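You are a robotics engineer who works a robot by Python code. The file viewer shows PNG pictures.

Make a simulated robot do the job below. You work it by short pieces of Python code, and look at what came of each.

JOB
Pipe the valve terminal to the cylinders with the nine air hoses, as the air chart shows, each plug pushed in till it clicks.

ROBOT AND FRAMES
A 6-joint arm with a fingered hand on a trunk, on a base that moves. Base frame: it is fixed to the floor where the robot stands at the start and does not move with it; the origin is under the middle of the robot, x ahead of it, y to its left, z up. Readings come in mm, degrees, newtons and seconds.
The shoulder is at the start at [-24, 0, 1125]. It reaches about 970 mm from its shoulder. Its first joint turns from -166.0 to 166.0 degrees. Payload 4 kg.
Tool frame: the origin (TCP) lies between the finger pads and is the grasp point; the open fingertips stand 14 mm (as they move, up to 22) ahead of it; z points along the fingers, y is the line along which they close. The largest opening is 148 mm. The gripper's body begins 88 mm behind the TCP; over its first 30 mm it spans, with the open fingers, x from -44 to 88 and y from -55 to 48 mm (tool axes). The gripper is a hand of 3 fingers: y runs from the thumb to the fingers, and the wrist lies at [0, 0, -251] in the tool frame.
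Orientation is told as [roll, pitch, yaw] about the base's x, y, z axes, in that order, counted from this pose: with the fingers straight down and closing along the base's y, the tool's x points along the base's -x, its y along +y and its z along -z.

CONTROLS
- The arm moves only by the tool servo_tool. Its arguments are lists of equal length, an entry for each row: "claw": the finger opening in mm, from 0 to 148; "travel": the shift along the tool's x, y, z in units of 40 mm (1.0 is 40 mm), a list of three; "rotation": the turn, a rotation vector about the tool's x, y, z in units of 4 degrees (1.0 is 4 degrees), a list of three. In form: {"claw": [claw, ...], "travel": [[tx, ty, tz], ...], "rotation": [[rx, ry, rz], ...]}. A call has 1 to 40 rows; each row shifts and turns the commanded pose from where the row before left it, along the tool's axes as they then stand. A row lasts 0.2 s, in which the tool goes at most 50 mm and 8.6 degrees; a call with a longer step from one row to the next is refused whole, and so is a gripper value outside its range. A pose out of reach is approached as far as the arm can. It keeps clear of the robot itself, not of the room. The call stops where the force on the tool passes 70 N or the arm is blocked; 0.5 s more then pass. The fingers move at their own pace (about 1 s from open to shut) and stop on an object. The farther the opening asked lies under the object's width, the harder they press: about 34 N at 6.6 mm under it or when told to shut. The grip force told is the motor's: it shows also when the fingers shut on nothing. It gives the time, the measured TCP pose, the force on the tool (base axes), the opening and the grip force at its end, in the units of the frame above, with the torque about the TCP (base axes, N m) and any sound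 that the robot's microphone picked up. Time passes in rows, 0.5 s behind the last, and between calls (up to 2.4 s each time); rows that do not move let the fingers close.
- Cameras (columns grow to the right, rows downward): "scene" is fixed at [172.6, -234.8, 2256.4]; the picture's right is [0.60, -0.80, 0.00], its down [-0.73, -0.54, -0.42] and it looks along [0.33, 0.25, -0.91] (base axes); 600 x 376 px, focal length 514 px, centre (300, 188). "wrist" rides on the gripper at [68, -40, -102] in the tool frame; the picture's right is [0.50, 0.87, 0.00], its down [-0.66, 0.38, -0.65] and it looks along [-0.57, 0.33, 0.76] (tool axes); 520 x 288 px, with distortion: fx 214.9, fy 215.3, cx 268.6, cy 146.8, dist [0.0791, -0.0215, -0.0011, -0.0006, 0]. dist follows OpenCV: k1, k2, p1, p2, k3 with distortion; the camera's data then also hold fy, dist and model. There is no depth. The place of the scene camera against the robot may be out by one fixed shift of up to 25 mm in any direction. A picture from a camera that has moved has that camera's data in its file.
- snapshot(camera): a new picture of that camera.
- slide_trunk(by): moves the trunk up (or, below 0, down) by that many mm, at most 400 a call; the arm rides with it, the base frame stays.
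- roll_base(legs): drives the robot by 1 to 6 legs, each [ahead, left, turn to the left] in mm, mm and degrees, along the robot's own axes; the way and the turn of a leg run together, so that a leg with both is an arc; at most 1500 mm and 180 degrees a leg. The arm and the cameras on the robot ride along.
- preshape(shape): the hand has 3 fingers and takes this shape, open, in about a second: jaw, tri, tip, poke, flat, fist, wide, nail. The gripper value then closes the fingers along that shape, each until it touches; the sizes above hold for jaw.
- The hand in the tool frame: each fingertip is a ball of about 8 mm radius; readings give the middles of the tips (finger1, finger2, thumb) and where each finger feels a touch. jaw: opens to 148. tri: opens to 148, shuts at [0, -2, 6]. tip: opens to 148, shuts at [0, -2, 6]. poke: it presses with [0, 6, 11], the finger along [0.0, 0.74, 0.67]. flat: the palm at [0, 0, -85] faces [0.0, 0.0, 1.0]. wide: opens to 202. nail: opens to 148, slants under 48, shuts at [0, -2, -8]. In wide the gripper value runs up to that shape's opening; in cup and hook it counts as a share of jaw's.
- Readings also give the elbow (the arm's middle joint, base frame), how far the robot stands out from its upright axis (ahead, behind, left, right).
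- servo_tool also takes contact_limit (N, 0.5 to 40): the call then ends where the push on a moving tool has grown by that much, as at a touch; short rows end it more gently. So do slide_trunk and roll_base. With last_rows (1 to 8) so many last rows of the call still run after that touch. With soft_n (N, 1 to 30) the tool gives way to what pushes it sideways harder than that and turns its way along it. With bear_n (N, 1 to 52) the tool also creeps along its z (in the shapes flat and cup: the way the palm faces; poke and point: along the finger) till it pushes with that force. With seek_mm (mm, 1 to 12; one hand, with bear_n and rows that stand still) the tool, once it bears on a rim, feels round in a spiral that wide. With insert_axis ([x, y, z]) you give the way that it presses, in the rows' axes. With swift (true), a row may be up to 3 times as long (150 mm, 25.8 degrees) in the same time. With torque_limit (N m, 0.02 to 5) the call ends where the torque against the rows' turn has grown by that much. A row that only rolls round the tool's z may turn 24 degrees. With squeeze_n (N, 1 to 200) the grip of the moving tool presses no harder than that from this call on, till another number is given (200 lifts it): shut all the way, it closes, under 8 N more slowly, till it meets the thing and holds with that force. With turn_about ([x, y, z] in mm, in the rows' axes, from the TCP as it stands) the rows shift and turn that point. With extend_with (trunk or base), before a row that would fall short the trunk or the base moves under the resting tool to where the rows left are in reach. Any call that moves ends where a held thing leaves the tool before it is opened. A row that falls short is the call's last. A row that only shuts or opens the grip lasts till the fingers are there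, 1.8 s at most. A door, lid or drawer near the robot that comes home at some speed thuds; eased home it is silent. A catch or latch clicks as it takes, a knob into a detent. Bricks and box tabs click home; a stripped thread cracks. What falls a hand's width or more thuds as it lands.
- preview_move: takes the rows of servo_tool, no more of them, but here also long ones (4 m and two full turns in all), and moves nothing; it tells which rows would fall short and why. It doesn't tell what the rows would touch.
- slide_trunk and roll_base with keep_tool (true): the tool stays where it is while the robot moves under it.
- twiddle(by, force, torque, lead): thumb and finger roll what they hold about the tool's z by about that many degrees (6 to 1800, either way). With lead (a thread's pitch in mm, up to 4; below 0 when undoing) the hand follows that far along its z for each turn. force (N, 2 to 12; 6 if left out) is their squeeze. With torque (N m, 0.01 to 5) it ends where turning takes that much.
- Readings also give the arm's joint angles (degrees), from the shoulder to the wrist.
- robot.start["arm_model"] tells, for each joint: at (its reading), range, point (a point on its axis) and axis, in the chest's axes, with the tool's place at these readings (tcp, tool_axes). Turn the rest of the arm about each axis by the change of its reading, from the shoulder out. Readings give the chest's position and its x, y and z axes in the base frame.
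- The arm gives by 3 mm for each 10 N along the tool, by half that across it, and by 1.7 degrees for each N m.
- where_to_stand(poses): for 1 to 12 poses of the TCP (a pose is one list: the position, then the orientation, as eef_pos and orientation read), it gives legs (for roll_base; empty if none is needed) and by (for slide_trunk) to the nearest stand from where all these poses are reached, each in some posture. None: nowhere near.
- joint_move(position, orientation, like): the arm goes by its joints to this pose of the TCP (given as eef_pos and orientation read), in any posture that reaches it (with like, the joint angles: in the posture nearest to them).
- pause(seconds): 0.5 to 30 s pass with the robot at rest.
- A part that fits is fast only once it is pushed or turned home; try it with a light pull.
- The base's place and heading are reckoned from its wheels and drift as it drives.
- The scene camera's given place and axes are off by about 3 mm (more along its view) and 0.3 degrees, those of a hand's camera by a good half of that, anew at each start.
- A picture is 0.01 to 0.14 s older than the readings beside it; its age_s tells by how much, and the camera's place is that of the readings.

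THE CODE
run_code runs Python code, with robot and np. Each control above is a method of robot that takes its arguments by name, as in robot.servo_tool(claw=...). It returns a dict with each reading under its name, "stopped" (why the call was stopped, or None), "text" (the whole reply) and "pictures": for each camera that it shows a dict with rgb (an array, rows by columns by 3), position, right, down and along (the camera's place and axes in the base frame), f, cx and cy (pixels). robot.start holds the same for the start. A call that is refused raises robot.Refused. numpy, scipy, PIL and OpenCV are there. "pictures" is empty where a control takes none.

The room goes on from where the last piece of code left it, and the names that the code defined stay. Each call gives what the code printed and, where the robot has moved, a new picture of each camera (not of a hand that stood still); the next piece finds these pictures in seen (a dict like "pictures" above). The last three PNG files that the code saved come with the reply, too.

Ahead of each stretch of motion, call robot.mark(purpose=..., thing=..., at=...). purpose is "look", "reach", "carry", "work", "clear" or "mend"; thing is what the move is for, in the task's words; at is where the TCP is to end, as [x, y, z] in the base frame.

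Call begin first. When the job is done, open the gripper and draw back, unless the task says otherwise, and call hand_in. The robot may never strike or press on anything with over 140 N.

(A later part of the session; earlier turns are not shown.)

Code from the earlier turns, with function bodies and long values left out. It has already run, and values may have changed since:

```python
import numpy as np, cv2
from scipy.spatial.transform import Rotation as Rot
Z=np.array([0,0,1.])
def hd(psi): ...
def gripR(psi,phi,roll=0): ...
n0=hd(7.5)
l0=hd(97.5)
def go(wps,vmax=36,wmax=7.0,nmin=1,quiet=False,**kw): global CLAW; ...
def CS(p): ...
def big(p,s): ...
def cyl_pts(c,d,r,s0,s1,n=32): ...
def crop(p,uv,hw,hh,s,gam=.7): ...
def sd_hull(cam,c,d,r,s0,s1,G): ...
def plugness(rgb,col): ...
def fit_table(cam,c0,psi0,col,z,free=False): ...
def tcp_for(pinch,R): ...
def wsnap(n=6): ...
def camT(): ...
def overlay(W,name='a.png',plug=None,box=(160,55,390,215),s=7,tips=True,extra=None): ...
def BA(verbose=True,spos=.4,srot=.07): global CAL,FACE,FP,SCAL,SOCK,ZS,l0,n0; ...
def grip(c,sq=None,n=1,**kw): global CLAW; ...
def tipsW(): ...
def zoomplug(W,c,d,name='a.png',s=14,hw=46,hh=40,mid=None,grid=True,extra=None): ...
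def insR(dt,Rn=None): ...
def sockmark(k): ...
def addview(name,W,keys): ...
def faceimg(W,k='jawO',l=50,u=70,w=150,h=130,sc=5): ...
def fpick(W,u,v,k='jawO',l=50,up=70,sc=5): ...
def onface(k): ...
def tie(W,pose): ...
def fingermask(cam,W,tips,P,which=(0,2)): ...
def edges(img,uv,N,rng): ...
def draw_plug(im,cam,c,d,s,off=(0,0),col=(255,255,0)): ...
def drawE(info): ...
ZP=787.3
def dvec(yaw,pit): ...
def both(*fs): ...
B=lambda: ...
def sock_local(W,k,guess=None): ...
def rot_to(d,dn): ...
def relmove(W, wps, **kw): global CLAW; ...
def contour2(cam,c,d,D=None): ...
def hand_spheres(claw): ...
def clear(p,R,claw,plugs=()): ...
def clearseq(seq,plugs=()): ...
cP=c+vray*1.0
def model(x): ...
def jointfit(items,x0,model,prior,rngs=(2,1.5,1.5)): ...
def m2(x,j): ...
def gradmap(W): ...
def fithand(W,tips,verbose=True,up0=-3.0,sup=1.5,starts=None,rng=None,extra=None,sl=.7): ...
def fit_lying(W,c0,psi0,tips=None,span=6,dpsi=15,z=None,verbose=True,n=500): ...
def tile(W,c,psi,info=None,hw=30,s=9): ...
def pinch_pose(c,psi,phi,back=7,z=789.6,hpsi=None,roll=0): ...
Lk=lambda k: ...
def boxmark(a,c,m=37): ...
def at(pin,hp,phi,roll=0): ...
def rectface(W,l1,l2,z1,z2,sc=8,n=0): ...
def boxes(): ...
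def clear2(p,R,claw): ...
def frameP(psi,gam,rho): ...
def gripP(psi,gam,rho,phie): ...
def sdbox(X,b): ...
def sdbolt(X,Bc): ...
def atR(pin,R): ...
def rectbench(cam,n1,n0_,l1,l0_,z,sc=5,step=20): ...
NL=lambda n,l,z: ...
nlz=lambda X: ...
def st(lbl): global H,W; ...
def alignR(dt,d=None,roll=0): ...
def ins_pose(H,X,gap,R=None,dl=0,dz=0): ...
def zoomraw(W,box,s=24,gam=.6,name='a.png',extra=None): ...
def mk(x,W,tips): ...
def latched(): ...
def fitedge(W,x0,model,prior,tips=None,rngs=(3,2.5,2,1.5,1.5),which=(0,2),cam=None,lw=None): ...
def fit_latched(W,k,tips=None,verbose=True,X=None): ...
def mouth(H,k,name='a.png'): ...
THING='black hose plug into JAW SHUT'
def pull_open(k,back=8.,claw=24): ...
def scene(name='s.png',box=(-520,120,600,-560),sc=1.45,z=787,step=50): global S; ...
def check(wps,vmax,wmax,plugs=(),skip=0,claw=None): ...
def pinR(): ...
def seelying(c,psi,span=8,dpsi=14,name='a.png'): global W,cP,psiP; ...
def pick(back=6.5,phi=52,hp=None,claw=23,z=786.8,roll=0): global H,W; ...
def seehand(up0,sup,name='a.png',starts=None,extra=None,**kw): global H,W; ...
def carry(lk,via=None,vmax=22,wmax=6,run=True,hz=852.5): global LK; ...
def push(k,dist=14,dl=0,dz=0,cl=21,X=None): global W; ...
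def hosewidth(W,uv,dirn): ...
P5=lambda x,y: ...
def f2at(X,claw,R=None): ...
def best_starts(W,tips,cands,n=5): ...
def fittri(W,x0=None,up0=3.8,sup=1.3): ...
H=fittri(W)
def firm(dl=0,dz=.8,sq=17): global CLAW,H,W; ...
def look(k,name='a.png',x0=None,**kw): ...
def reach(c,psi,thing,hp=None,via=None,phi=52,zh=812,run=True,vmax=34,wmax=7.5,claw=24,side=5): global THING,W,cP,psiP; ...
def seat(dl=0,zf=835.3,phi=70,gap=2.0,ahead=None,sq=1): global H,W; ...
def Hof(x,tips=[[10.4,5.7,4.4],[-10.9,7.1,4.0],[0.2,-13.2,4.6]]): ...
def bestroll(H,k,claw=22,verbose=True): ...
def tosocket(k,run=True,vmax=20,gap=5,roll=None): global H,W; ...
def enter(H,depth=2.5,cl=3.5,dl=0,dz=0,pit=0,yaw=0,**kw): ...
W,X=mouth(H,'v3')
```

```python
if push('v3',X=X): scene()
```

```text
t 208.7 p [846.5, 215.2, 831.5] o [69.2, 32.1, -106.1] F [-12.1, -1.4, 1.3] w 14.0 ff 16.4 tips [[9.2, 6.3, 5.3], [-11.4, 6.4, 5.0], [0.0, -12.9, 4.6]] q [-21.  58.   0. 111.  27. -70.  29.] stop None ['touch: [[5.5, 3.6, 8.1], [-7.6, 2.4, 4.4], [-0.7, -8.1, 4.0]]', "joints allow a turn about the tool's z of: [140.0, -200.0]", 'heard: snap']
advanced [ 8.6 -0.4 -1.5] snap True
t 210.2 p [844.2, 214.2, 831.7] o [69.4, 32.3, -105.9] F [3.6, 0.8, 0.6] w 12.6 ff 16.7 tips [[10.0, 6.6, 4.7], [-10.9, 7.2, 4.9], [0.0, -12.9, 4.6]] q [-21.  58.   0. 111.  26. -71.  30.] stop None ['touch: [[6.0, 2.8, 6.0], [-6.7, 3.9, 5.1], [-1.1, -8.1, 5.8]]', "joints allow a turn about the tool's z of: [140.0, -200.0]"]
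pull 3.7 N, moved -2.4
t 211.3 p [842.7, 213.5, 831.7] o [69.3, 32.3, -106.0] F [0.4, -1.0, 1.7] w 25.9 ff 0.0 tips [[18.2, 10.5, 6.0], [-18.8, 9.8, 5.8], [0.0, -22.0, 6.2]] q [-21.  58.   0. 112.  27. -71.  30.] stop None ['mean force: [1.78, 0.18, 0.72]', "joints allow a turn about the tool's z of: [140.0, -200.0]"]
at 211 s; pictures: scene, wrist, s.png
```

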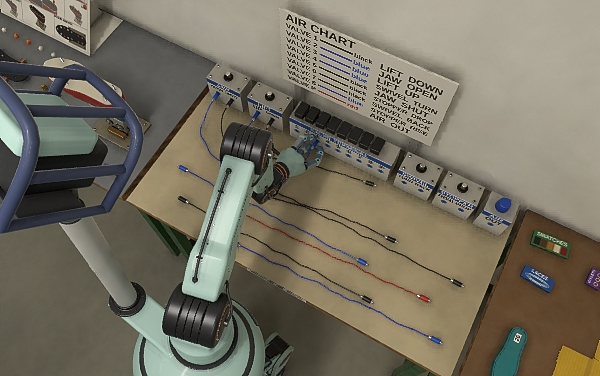

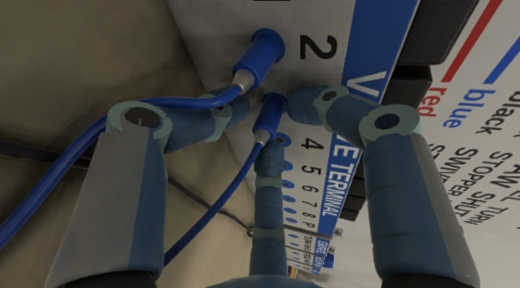

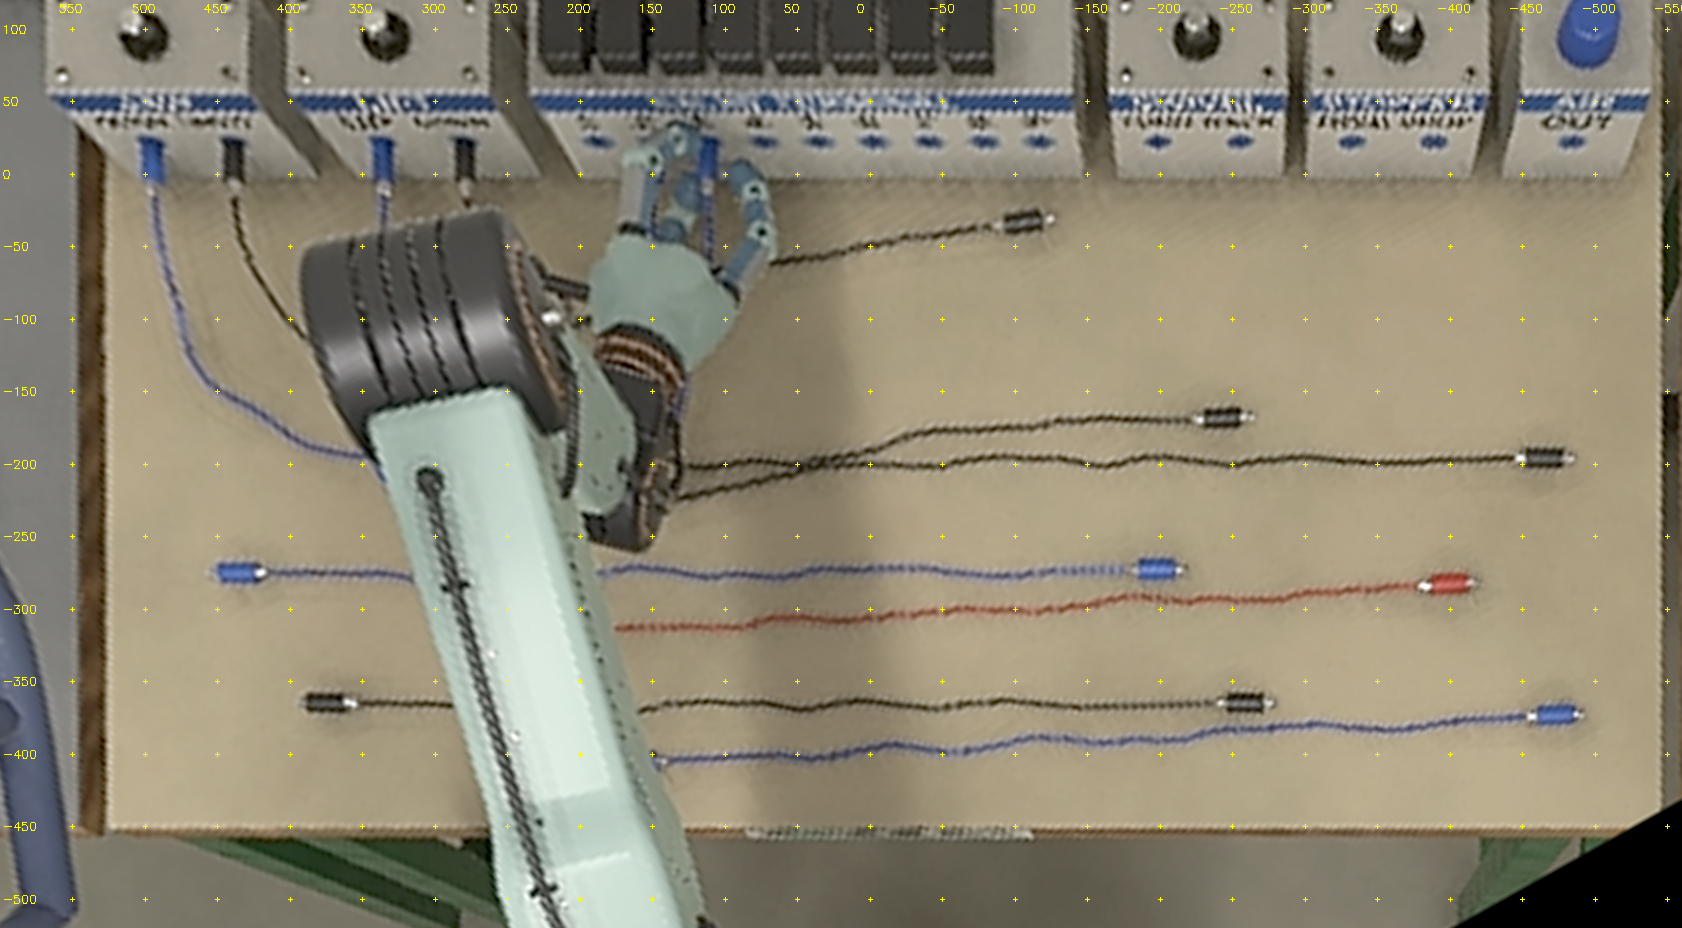

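```python
def reach(c,psi,thing,hp=None,via=None,phi=52,zh=812,run=True,vmax=34,wmax=7.5,claw=24,side=5,out=None):
    global W,cP,psiP,THING
    hp=psi if hp is None else hp; THING=thing
    pin,R=pinR(); tgt=c-hd(psi)*9+hd(psi+90)*side; tgt[2]=zh
    a=pin-n0*12+Z*24; mid=a+(tgt-a)*.65; mid[2]=858
    if nlz(mid)[0]>-80 and abs(hp)>40: mid=mid+n0*(-80-nlz(mid)[0])
    first=[atR(a,R)+(claw,)] if out is None else [atR(pin+B()@np.array(o,float),R)+(claw,) for o in out]
    wps=first+(via if via is not None else [atR(mid,gripR(7.47+(hp-7.47)*.68,phi+4))+(claw,)])+[atR(tgt,gripR(hp,phi))+(claw,)]
    ok=check(wps,vmax,wmax,latched(),skip=0 if out is not None else 1)
    if not(ok and run): return ok
    robot.mark(purpose='reach',thing=thing,at=[float(x) for x in wps[-1][0]])
    go(wps,vmax=vmax,wmax=wmax)
    seelying(c,psi); return True
print(B(),nlz(tipsW()))
reach(NL(-168,-243,ZP),-81,'black hose plug for VALVE 1',out=[(-17,0,5),(-27,-3,42)],run=False)
for lk in ('v2','v3'):
    P,R=atR(NL(-30,Lk(lk),835.3),gripR(6,70)); print(lk,clear(P,R,17,latched()[4:]))
```

```text
[[ 1.  -0.1  0. ]
 [ 0.1  1.   0. ]
 [ 0.   0.   1. ]] [[ -9.9 108.7 847.9]
 [-22.6  80.5 827.7]
 [-19.9 114.1 812.5]]
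path rows 16 ikerr 0.0 j5max -51 dq 7 q end [  2.  51. 101.  95. -51.  34.] box (19.1, 'f10', 0) table (17.2, 'th3', 0) plugs (3.5, 'th0', 0) OK
v2 {'table': (np.float64(42.8), 'th3'), 'box': (np.float64(12.8), 'f10'), 'p0': (np.float64(-0.1), 'f20'), 'p1': (np.float64(6.1), 'f21')}
v3 {'table': (np.float64(42.8), 'th3'), 'box': (np.float64(12.8), 'f10'), 'p0': (np.float64(4.2), 'th1'), 'p1': (np.float64(-0.1), 'f20')}
at 211 s; pictures: none, as the robot has not moved
```

```python
reach(NL(-168,-243,ZP),-81,'black hose plug for VALVE 1',out=[(-17,0,5),(-27,-3,42)],vmax=30); scene()
```

```text
path rows 17 ikerr 0.0 j5max -51 dq 7 q end [  2.  51. 101.  95. -51.  34.] box (17.3, 'f10', 0) table (15.7, 'th3', 0) plugs (4.2, 'th0', 0) OK
t 215.2 p [747.7, -136.4, 822.2] o [32.7, 43.0, 142.1] F [0.1, 0.0, -0.4] w 23.2 ff 0.1 tips [[16.8, 9.8, 6.8], [-16.4, 10.2, 6.0], [-0.4, -20.3, 6.0]] q [  2.  51.   0. 101.  96. -51.  34.] stop None ["joints allow a turn about the tool's z of: [140.0, -200.0]"]
  err [-0.1  1.4  1.4] [-0.   0.1 -0.1] rows 17
lying [ 743.7 -146.7  -80.9] sd [0.1 0.1 0.5] score 43.7 from face 168.0
nlz [-168.  -242.2  787.3] diff to guess [0.  0.8 0. ] 0.1
at 215 s; pictures: scene, wrist, a.png, s.png
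```

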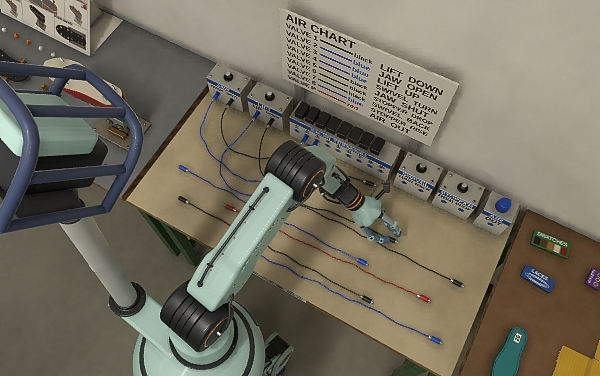

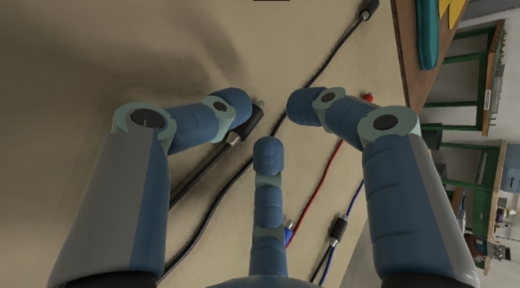

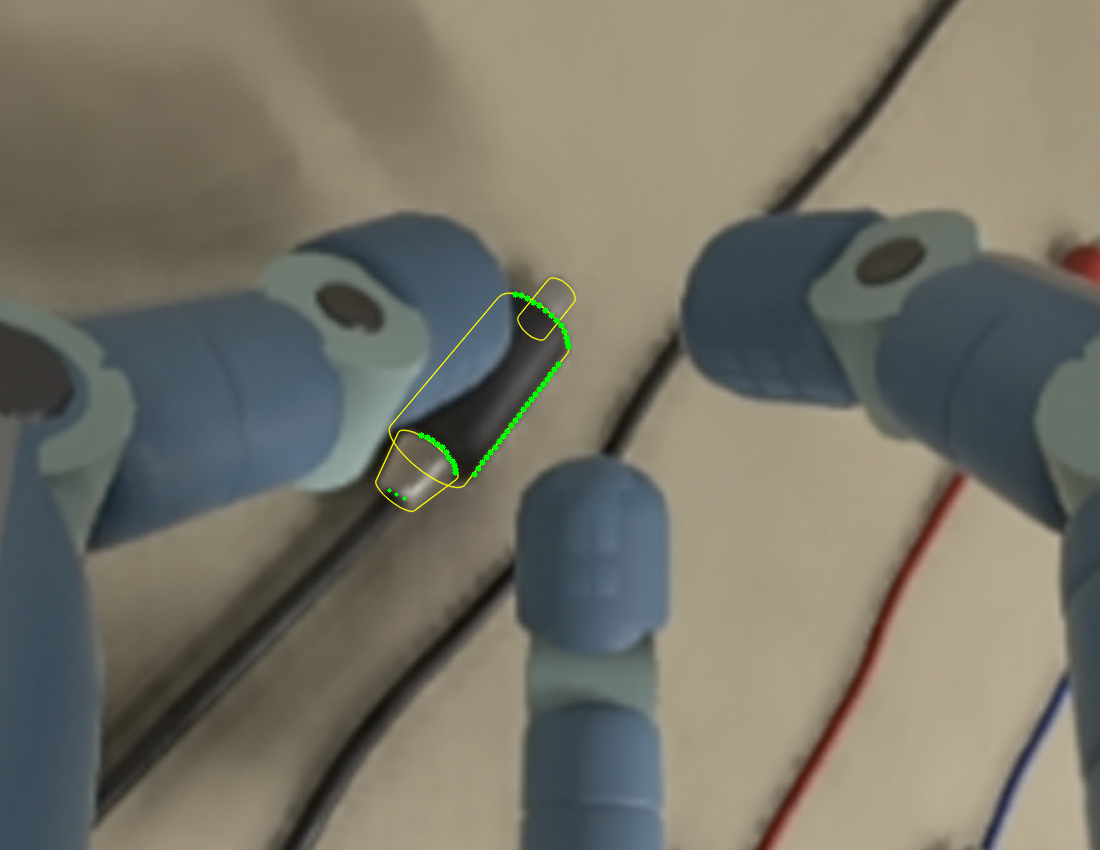

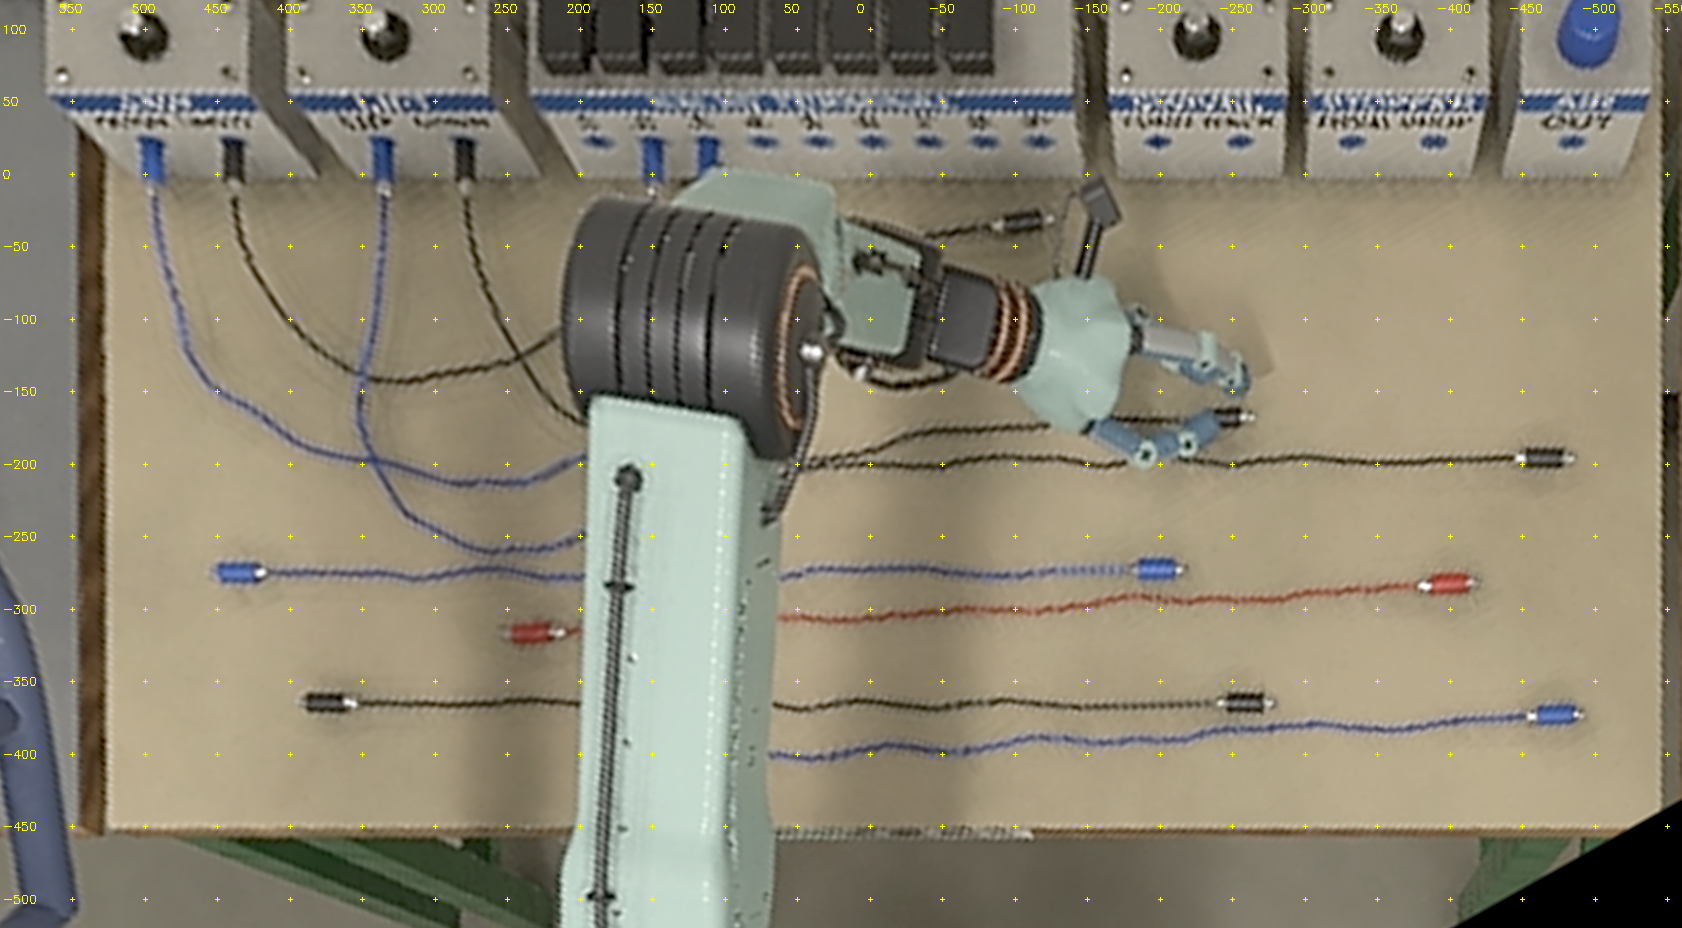

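```python
pick(back=8.3,z=786.4)
```

```text
{'table': (np.float64(-1.4), 'th0'), 'box': (np.float64(80.4), 'cam'), 'p0': (np.float64(477.5), 'wrist'), 'p1': (np.float64(426.3), 'wrist'), 'p2': (np.float64(335.6), 'wrist'), 'p3': (np.float64(288.6), 'wrist'), 'p4': (np.float64(189.7), 'wrist'), 'p5': (np.float64(166.4), 'wrist')}
t 216.7 p [744.1, -138.0, 798.8] o [32.7, 43.4, 142.2] F [1.3, 0.8, 9.4] w 22.8 ff 0.1 tips [[16.8, 9.8, 6.8], [-16.4, 10.9, 5.9], [0.1, -16.3, 4.5]] q [  2.  54.   0. 100.  93. -51.  37.] stop None ['touch: [-, -, [-4.1, -19.0, 13.9]]', "joints allow a turn about the tool's z of: [130.0, -210.0]"]
t 217.5 p [742.6, -139.3, 796.8] o [32.7, 43.3, 142.2] F [1.5, 2.2, 4.9] w 18.0 ff 3.8 tips [[9.3, 5.7, 3.4], [-12.3, 8.3, 5.2], [0.2, -13.2, 5.2]] q [  2.  54.   0. 100.  93. -50.  37.] stop None ['mean force: [0.66, 0.38, 6.29]', 'touch: [-, [-9.0, 3.3, 4.6], [-3.9, -12.9, 9.8]]', "joints allow a turn about the tool's z of: [130.0, -210.0]"]
hand fit [ahead,left,up,yaw,pitch] [ 7.6  0.1 -1.5 -0.1  2.1] sd [0.5 0.6 0.8 0.8 0.8] score 27.6
  plug [-168.9 -242.8  786.9] yaw,pitch [-88.5  -0.7] nose [-168.3 -264.1  786.6] pair  [-181.4 -235.2  788.4] [-156.5 -234.5  788.6]
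crop off (221, 74) scale 7
at 218 s; pictures: scene, wrist, a.png
```

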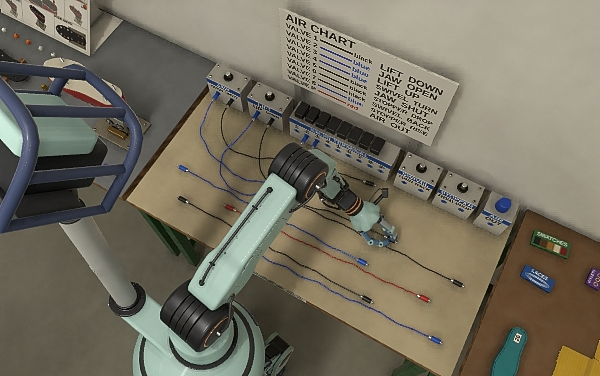

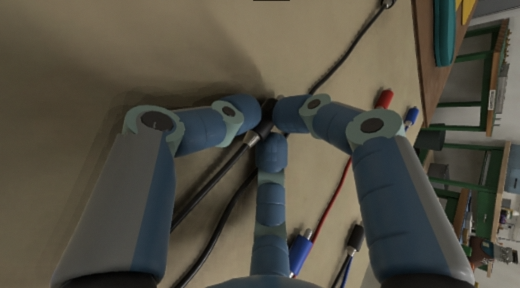

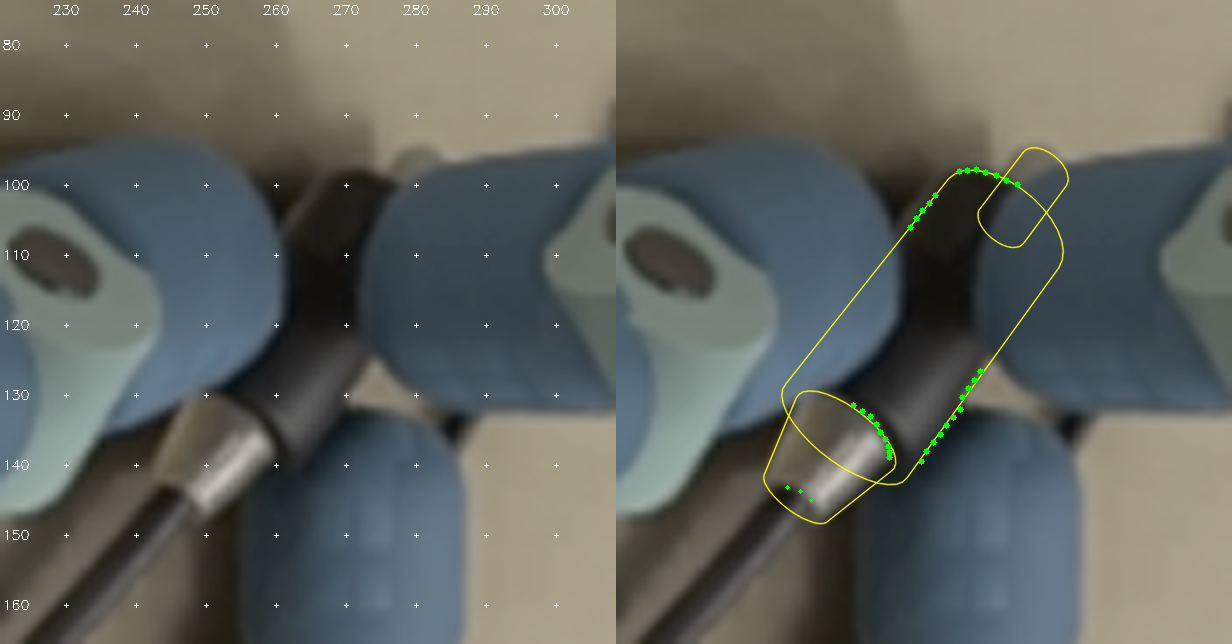

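```python
carry('v2',via=[atR(NL(-142,-160,812),gripR(-68,53)),atR(NL(-92,-25,834),gripR(-40,56)),atR(NL(-54,88,858),gripR(-7,60))],vmax=22); scene()
```

```text
path rows 21 ikerr 0.0 j5max -50 dq 7 q end [-19.  47. 118.  13. -55.  55.] box (16.3, 'f10', 20) table (9.7, 'f20', 0) plugs (11.2, 'th0', 19) OK
t 222.2 p [822.9, 248.2, 860.6] o [43.1, 50.0, -121.0] F [-0.5, 0.7, -0.2] w 14.5 ff 1.3 tips [[10.7, 5.7, 5.1], [-11.0, 8.5, 6.2], [-0.3, -15.2, 5.6]] q [-19.  46.   0. 119.  13. -55.  56.] stop None ['touch: [-, [-9.8, 1.8, 7.4], [-3.6, -9.7, 6.8]]', "joints allow a turn about the tool's z of: [110.0, -220.0]"]
  err [-1.2  1.2 -0.6] [0.2 0.  0.2] rows 21
hand fit [ahead,left,up,yaw,pitch] [ 8.7 -0.5 -3.1  1.9  7. ] sd [0.4 0.5 0.8 0.8 0.9] score 31.7
  plug [-26.5 138.7 851.2] yaw,pitch [ 2.6 14. ] nose [ -5.8 139.7 856.3] pair  [-34.9 126.3 853. ] [-37.  152.2 851.1]
crop off (220, 71) scale 7
at 222 s; pictures: scene, wrist, a.png, s.png
```

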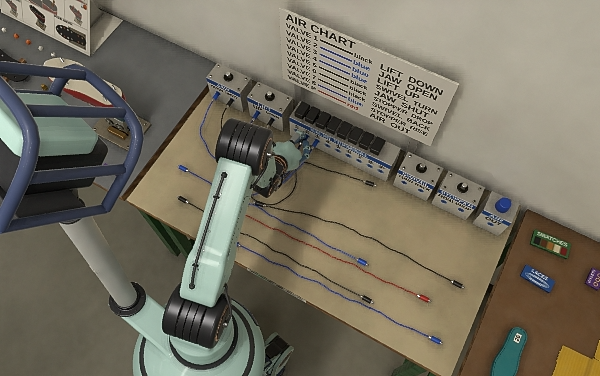

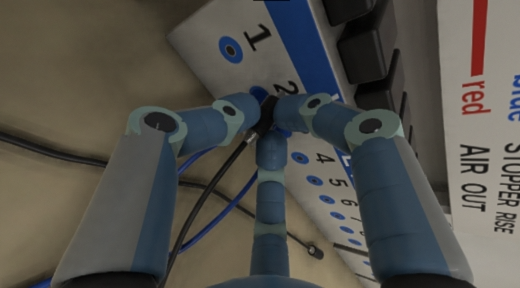

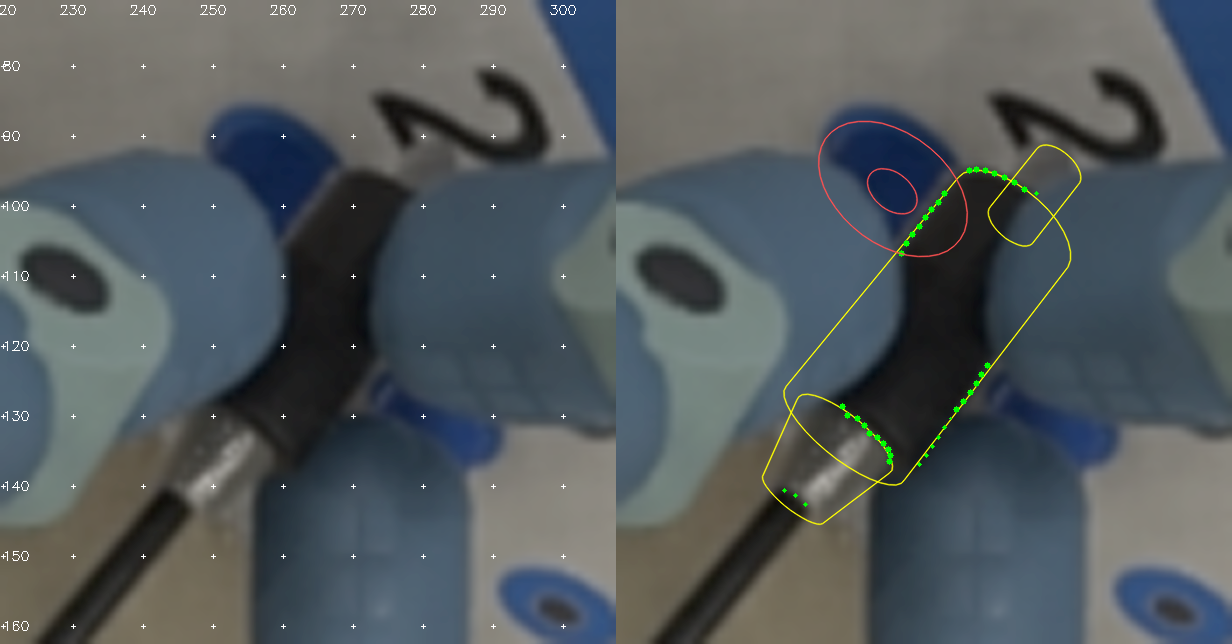

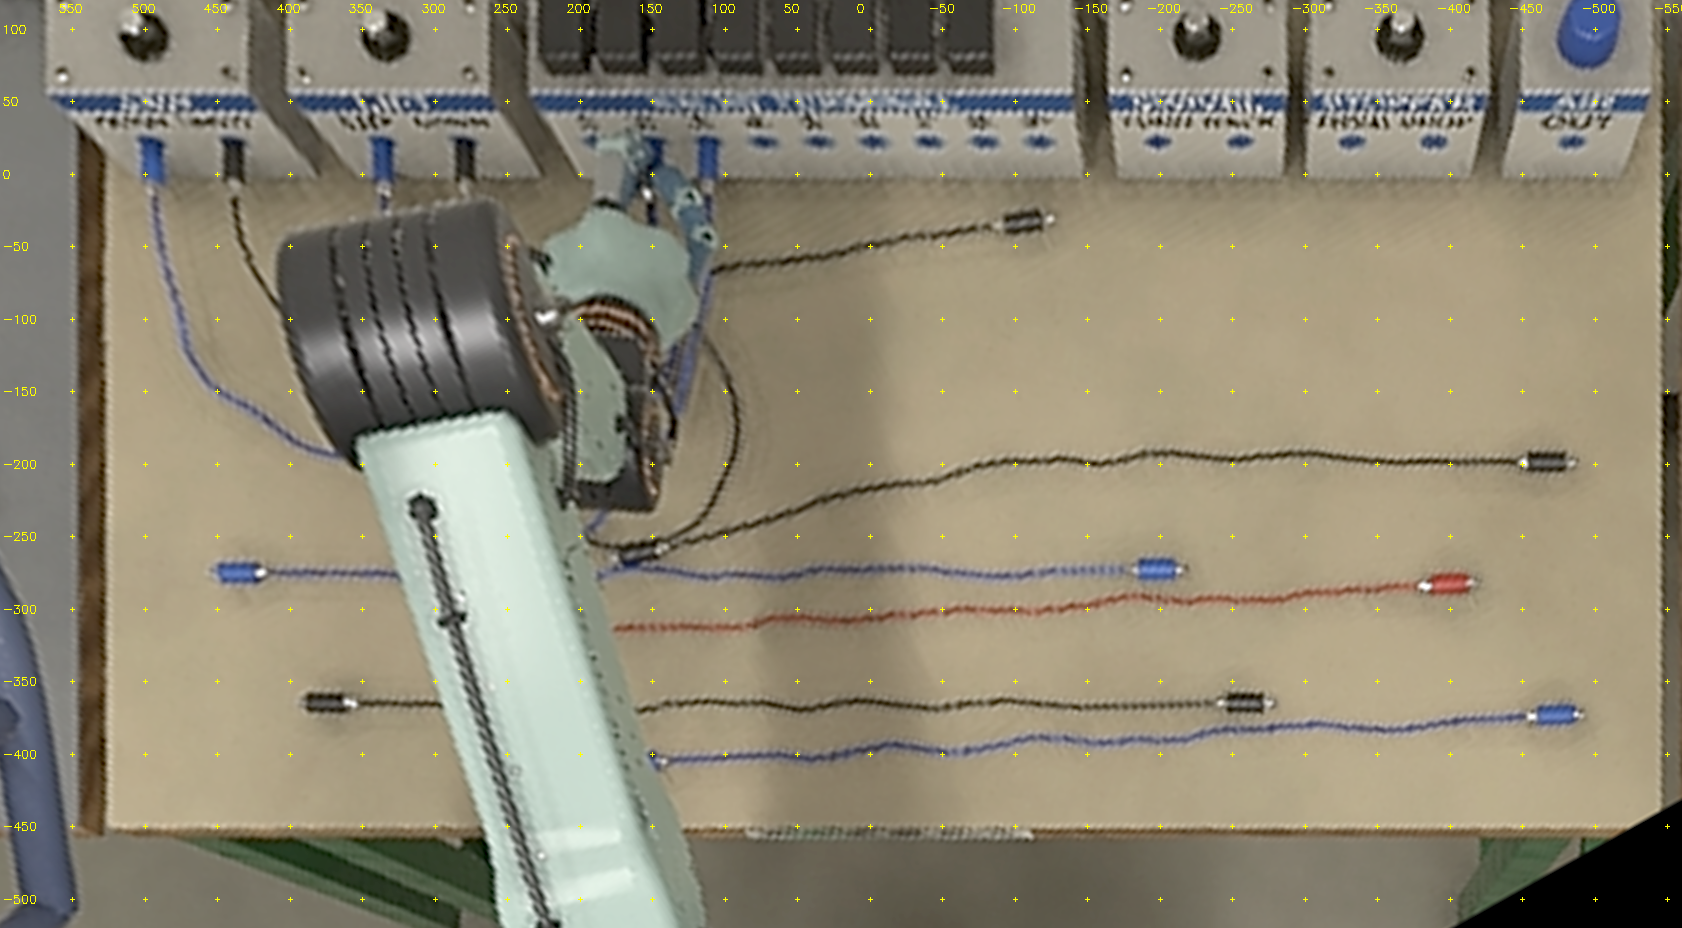

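```python
pz=seat(dl=0.2,ahead=8.3)
```

```text
t 224.1 p [826.5, 248.9, 843.0] o [53.3, 54.4, -114.5] F [0.2, -0.1, 0.8] w 13.7 ff 1.0 tips [[13.0, 6.6, 4.9], [-11.0, 8.5, 6.2], [-0.3, -15.2, 5.6]] q [-20.  54.   0. 116.  14. -68.  57.] stop None ['touch: [[7.8, 4.7, 11.0], [-7.6, 4.3, 4.4], [-1.9, -7.3, 4.6]]', "joints allow a turn about the tool's z of: [110.0, -220.0]"]
hand fit [ahead,left,up,yaw,pitch] [8.4 0.4 3.7 5.1 0.8] sd [0.6 0.6 0.8 0.7 0.8] score 35.3
  plug [-23.8 139.5 841.2] yaw,pitch [ 4.5 15.4] nose [ -3.4 141.1 846.9] pair  [-30.6 126.4 835.9] [-31.7 152.3 833.7]
crop off (225, 70) scale 7
pair height 834.8
at 224 s; pictures: scene, wrist, a.png
```

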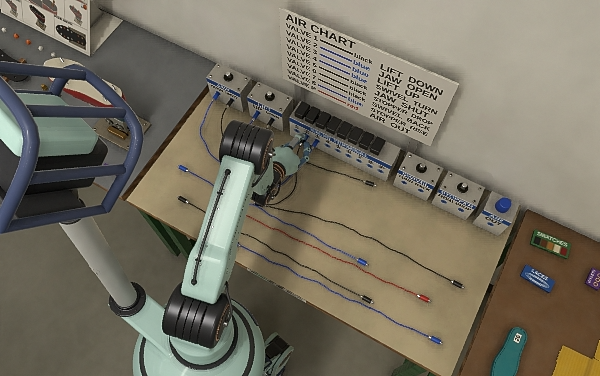

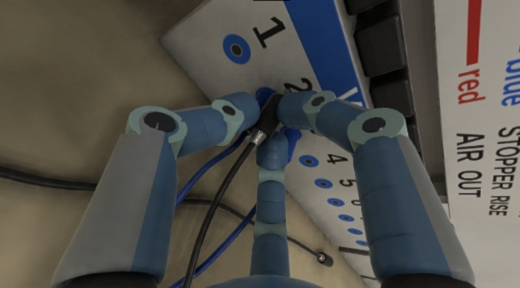

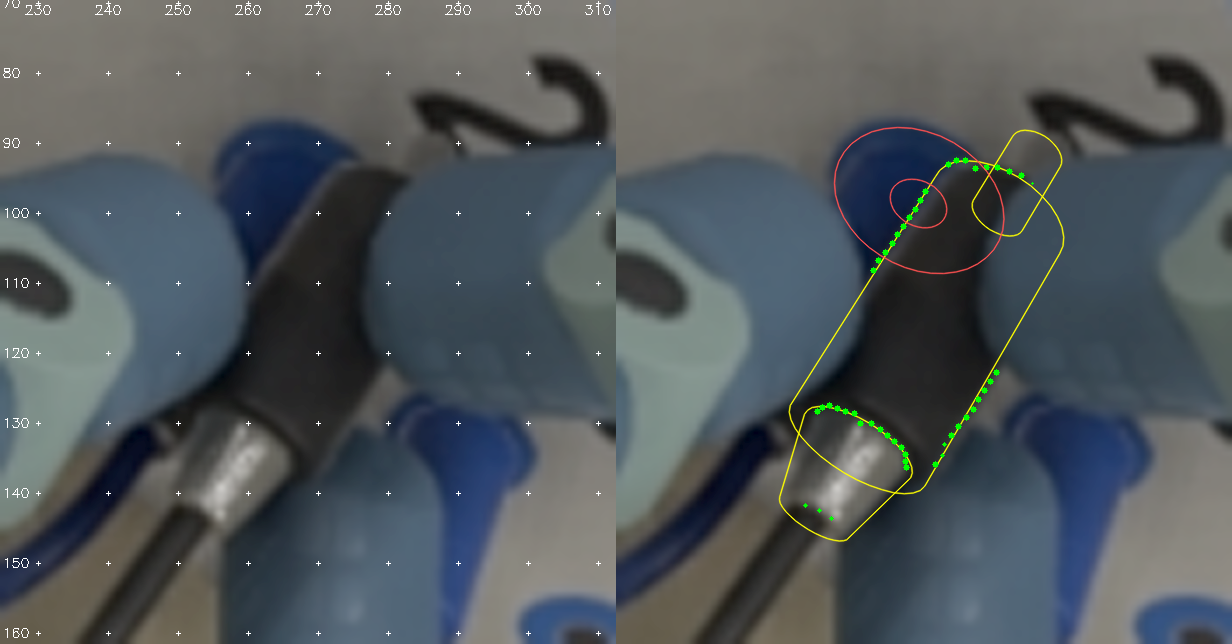

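```python
firm(); tosocket('v1',run=False,vmax=12)
```

```text
t 224.8 p [826.6, 249.0, 843.4] o [53.4, 54.5, -114.4] F [0.4, 0.0, 1.8] w 12.8 ff 11.9 tips [[9.2, 4.8, 4.0], [-8.6, 8.6, 5.3], [0.0, -13.4, 6.0]] q [-20.  54.   0. 117.  14. -68.  57.] stop None ['touch: [[6.0, 2.6, 8.8], [-6.8, 4.0, 4.2], [-0.9, -8.6, 5.2]]', "joints allow a turn about the tool's z of: [110.0, -220.0]"]
hand fit [ahead,left,up,yaw,pitch] [ 8.   0.2  1.6  4.9 -8.8] sd [0.6 0.5 0.6 0.6 0.5] score 28.3
crop off (224, 70) scale 7
roll 15 plug room 4.8 table 29.0 box 1.3
path rows 7 ikerr 0.0 j5max -59 dq 4 q end [-23.  52. 115.  14. -59.  72.] box (17.3, 'f10', 5) table (30.9, 'f23', 5) plugs (4.2, 'f20', 0) OK
at 225 s; pictures: scene, wrist, b.png
```

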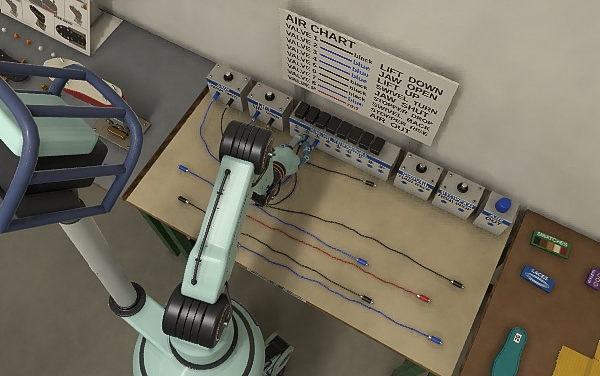

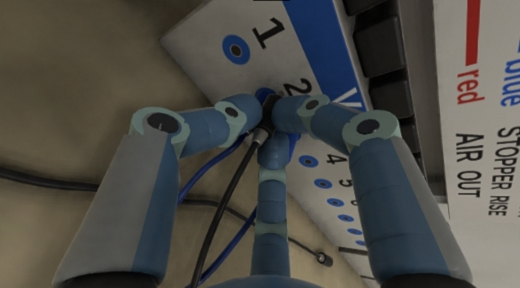

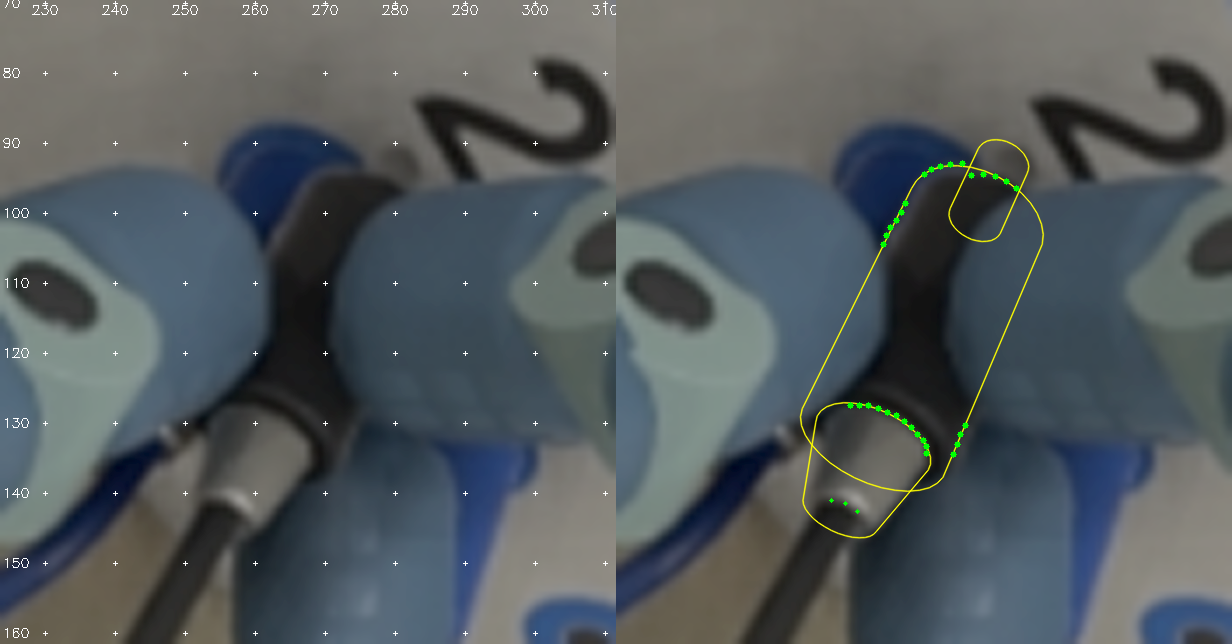

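```python
tosocket('v1',vmax=12,roll=20)
```

```text
path rows 7 ikerr 0.0 j5max -59 dq 5 q end [-21.  52. 116.  10. -59.  78.] box (17.3, 'f10', 5) table (27.8, 'f23', 5) plugs (4.2, 'f20', 0) OK
t 226.5 p [819.1, 281.2, 836.0] o [15.6, 62.7, -149.9] F [0.1, -0.6, -0.5] w 12.7 ff 12.0 tips [[9.2, 4.8, 4.0], [-8.6, 8.6, 5.3], [0.0, -13.4, 6.0]] q [-21.  52.   0. 116.  10. -59.  78.] stop None ['touch: [[5.1, 2.5, 8.1], [-6.8, 3.5, 4.9], [-1.2, -7.8, 4.7]]', "joints allow a turn about the tool's z of: [90.0, -250.0]"]
  err [-0.3 -0.6  0.9] [-0.2  0.   0.2] rows 7
hand fit [ahead,left,up,yaw,pitch] [ 7.3  0.4  2.   3.  -8.7] sd [0.7 0.6 0.7 0.6 0.6] score 30.3
crop off (234, 66) scale 9
socket local off [ 0.3  0.9 -0.4] 38 | nose - socket [-6.5 -2.6  1.3] yaw,pitch [-1.6 -0.6]
at 227 s; pictures: scene, wrist, a.png
```

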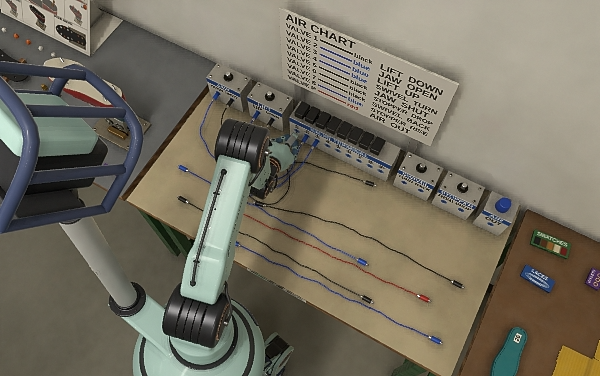

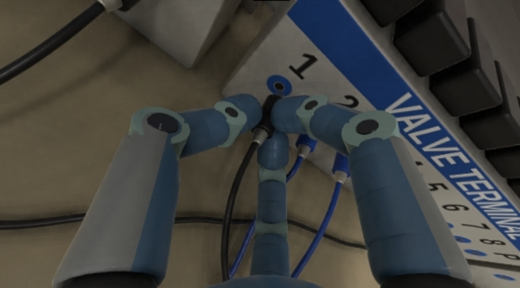

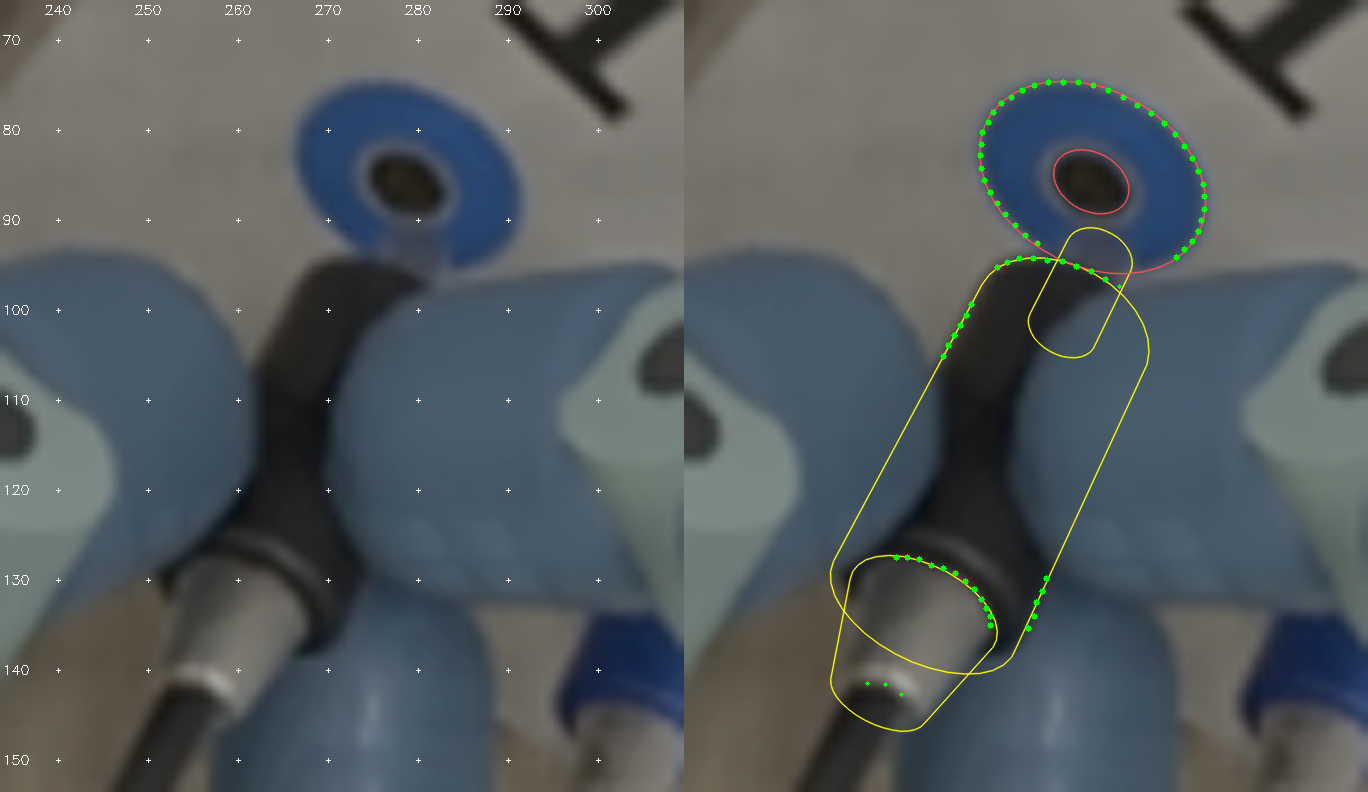

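```python
enter(H,pit=1,yaw=-.5,dl=-.3); W,X=mouth(H,'v1')
```

```text
t 228.4 p [825.9, 282.9, 835.0] o [17.0, 64.5, -147.8] F [-0.5, -0.3, 0.8] w 12.9 ff 16.8 tips [[8.3, 5.0, 2.8], [-9.5, 8.2, 5.2], [0.4, -12.8, 5.0]] q [-21.  53.   0. 115.   9. -61.  78.] stop stopped in row 6: the force on the tool changed by as much as was asked; the commanded pose now lies on the row's line, as far along as the tool got ['touch: [[5.0, 3.1, 9.3], [-6.9, 4.2, 4.4], [-0.4, -7.6, 5.8]]', "joints allow a turn about the tool's z of: [90.0, -250.0]", "stopped in row 6: the force on the tool changed by as much as was asked; the commanded pose now lies on the row's line, as far along as the tool got"]
nose-socket (grip assumed unchanged) [ 0.9 -0.9  0.9] 26
at 228 s; pictures: scene, wrist, a.png
```

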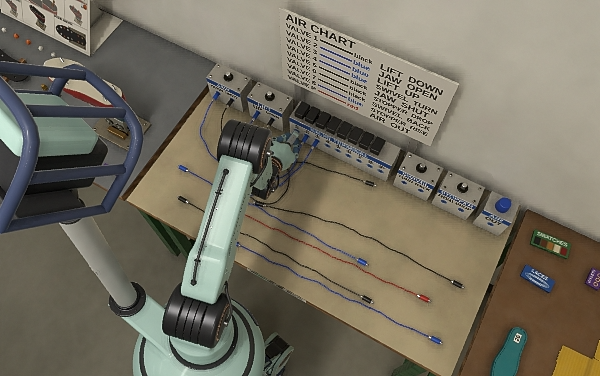

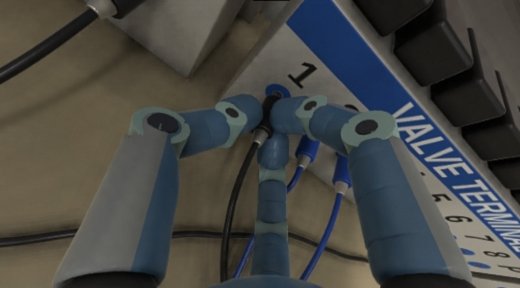

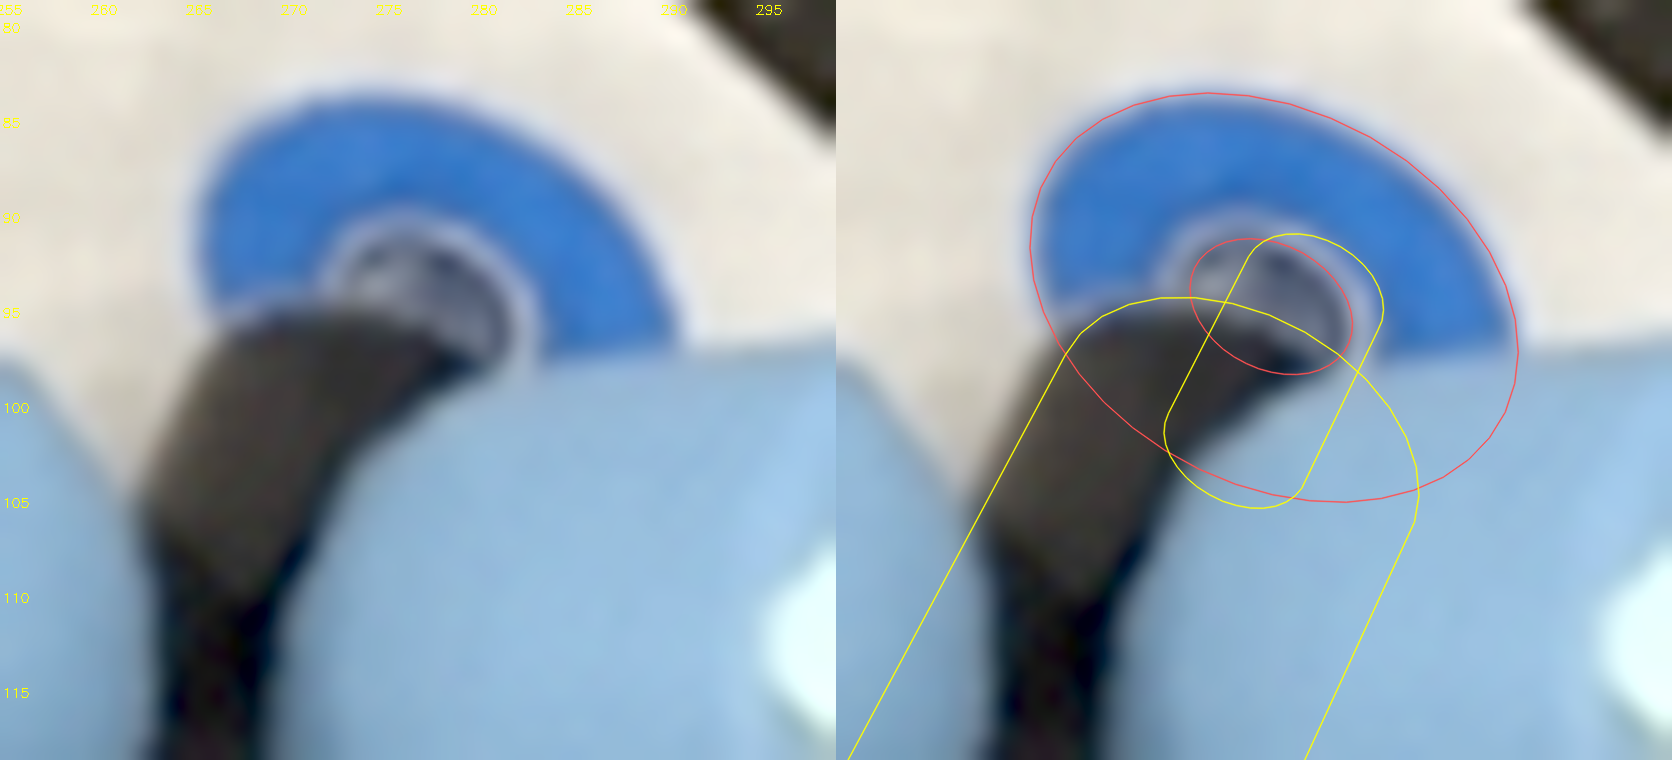

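```python
if push('v1',X=X,dl=.5,dz=-.5): scene()
```

```text
t 230.2 p [833.7, 284.8, 834.4] o [17.0, 64.5, -147.8] F [-11.2, -3.3, 6.8] w 13.7 ff 16.6 tips [[8.3, 5.0, 2.8], [-9.5, 8.2, 5.2], [0.4, -12.8, 5.0]] q [-21.  53.   0. 113.   9. -59.  78.] stop None ['touch: [[6.1, 1.8, 10.0], [-7.1, 4.3, 3.5], [-1.4, -9.3, 5.4]]', "joints allow a turn about the tool's z of: [90.0, -250.0]", 'heard: snap']
advanced [ 8.   0.9 -0.6] snap True
t 231.5 p [832.3, 284.2, 835.6] o [17.0, 64.5, -147.8] F [2.3, 0.1, 2.4] w 12.3 ff 17.1 tips [[9.5, 4.9, 3.9], [-8.5, 8.8, 4.9], [0.4, -12.8, 5.0]] q [-21.  53.   0. 113.   9. -60.  78.] stop None ['touch: [[5.3, 3.1, 8.8], [-5.6, 3.9, 4.3], [-1.0, -9.4, 5.1]]', "joints allow a turn about the tool's z of: [90.0, -250.0]"]
pull 2.3 N, moved -1.5
t 232.8 p [831.0, 284.6, 834.1] o [17.0, 64.3, -147.7] F [0.7, 0.8, -0.3] w 25.3 ff 0.0 tips [[17.3, 9.4, 6.2], [-19.8, 9.4, 6.7], [-0.4, -20.8, 6.2]] q [-21.  53.   0. 114.   9. -60.  78.] stop None ['mean force: [1.24, 0.4, 1.1]', "joints allow a turn about the tool's z of: [90.0, -250.0]"]
at 233 s; pictures: scene, wrist, s.png
```

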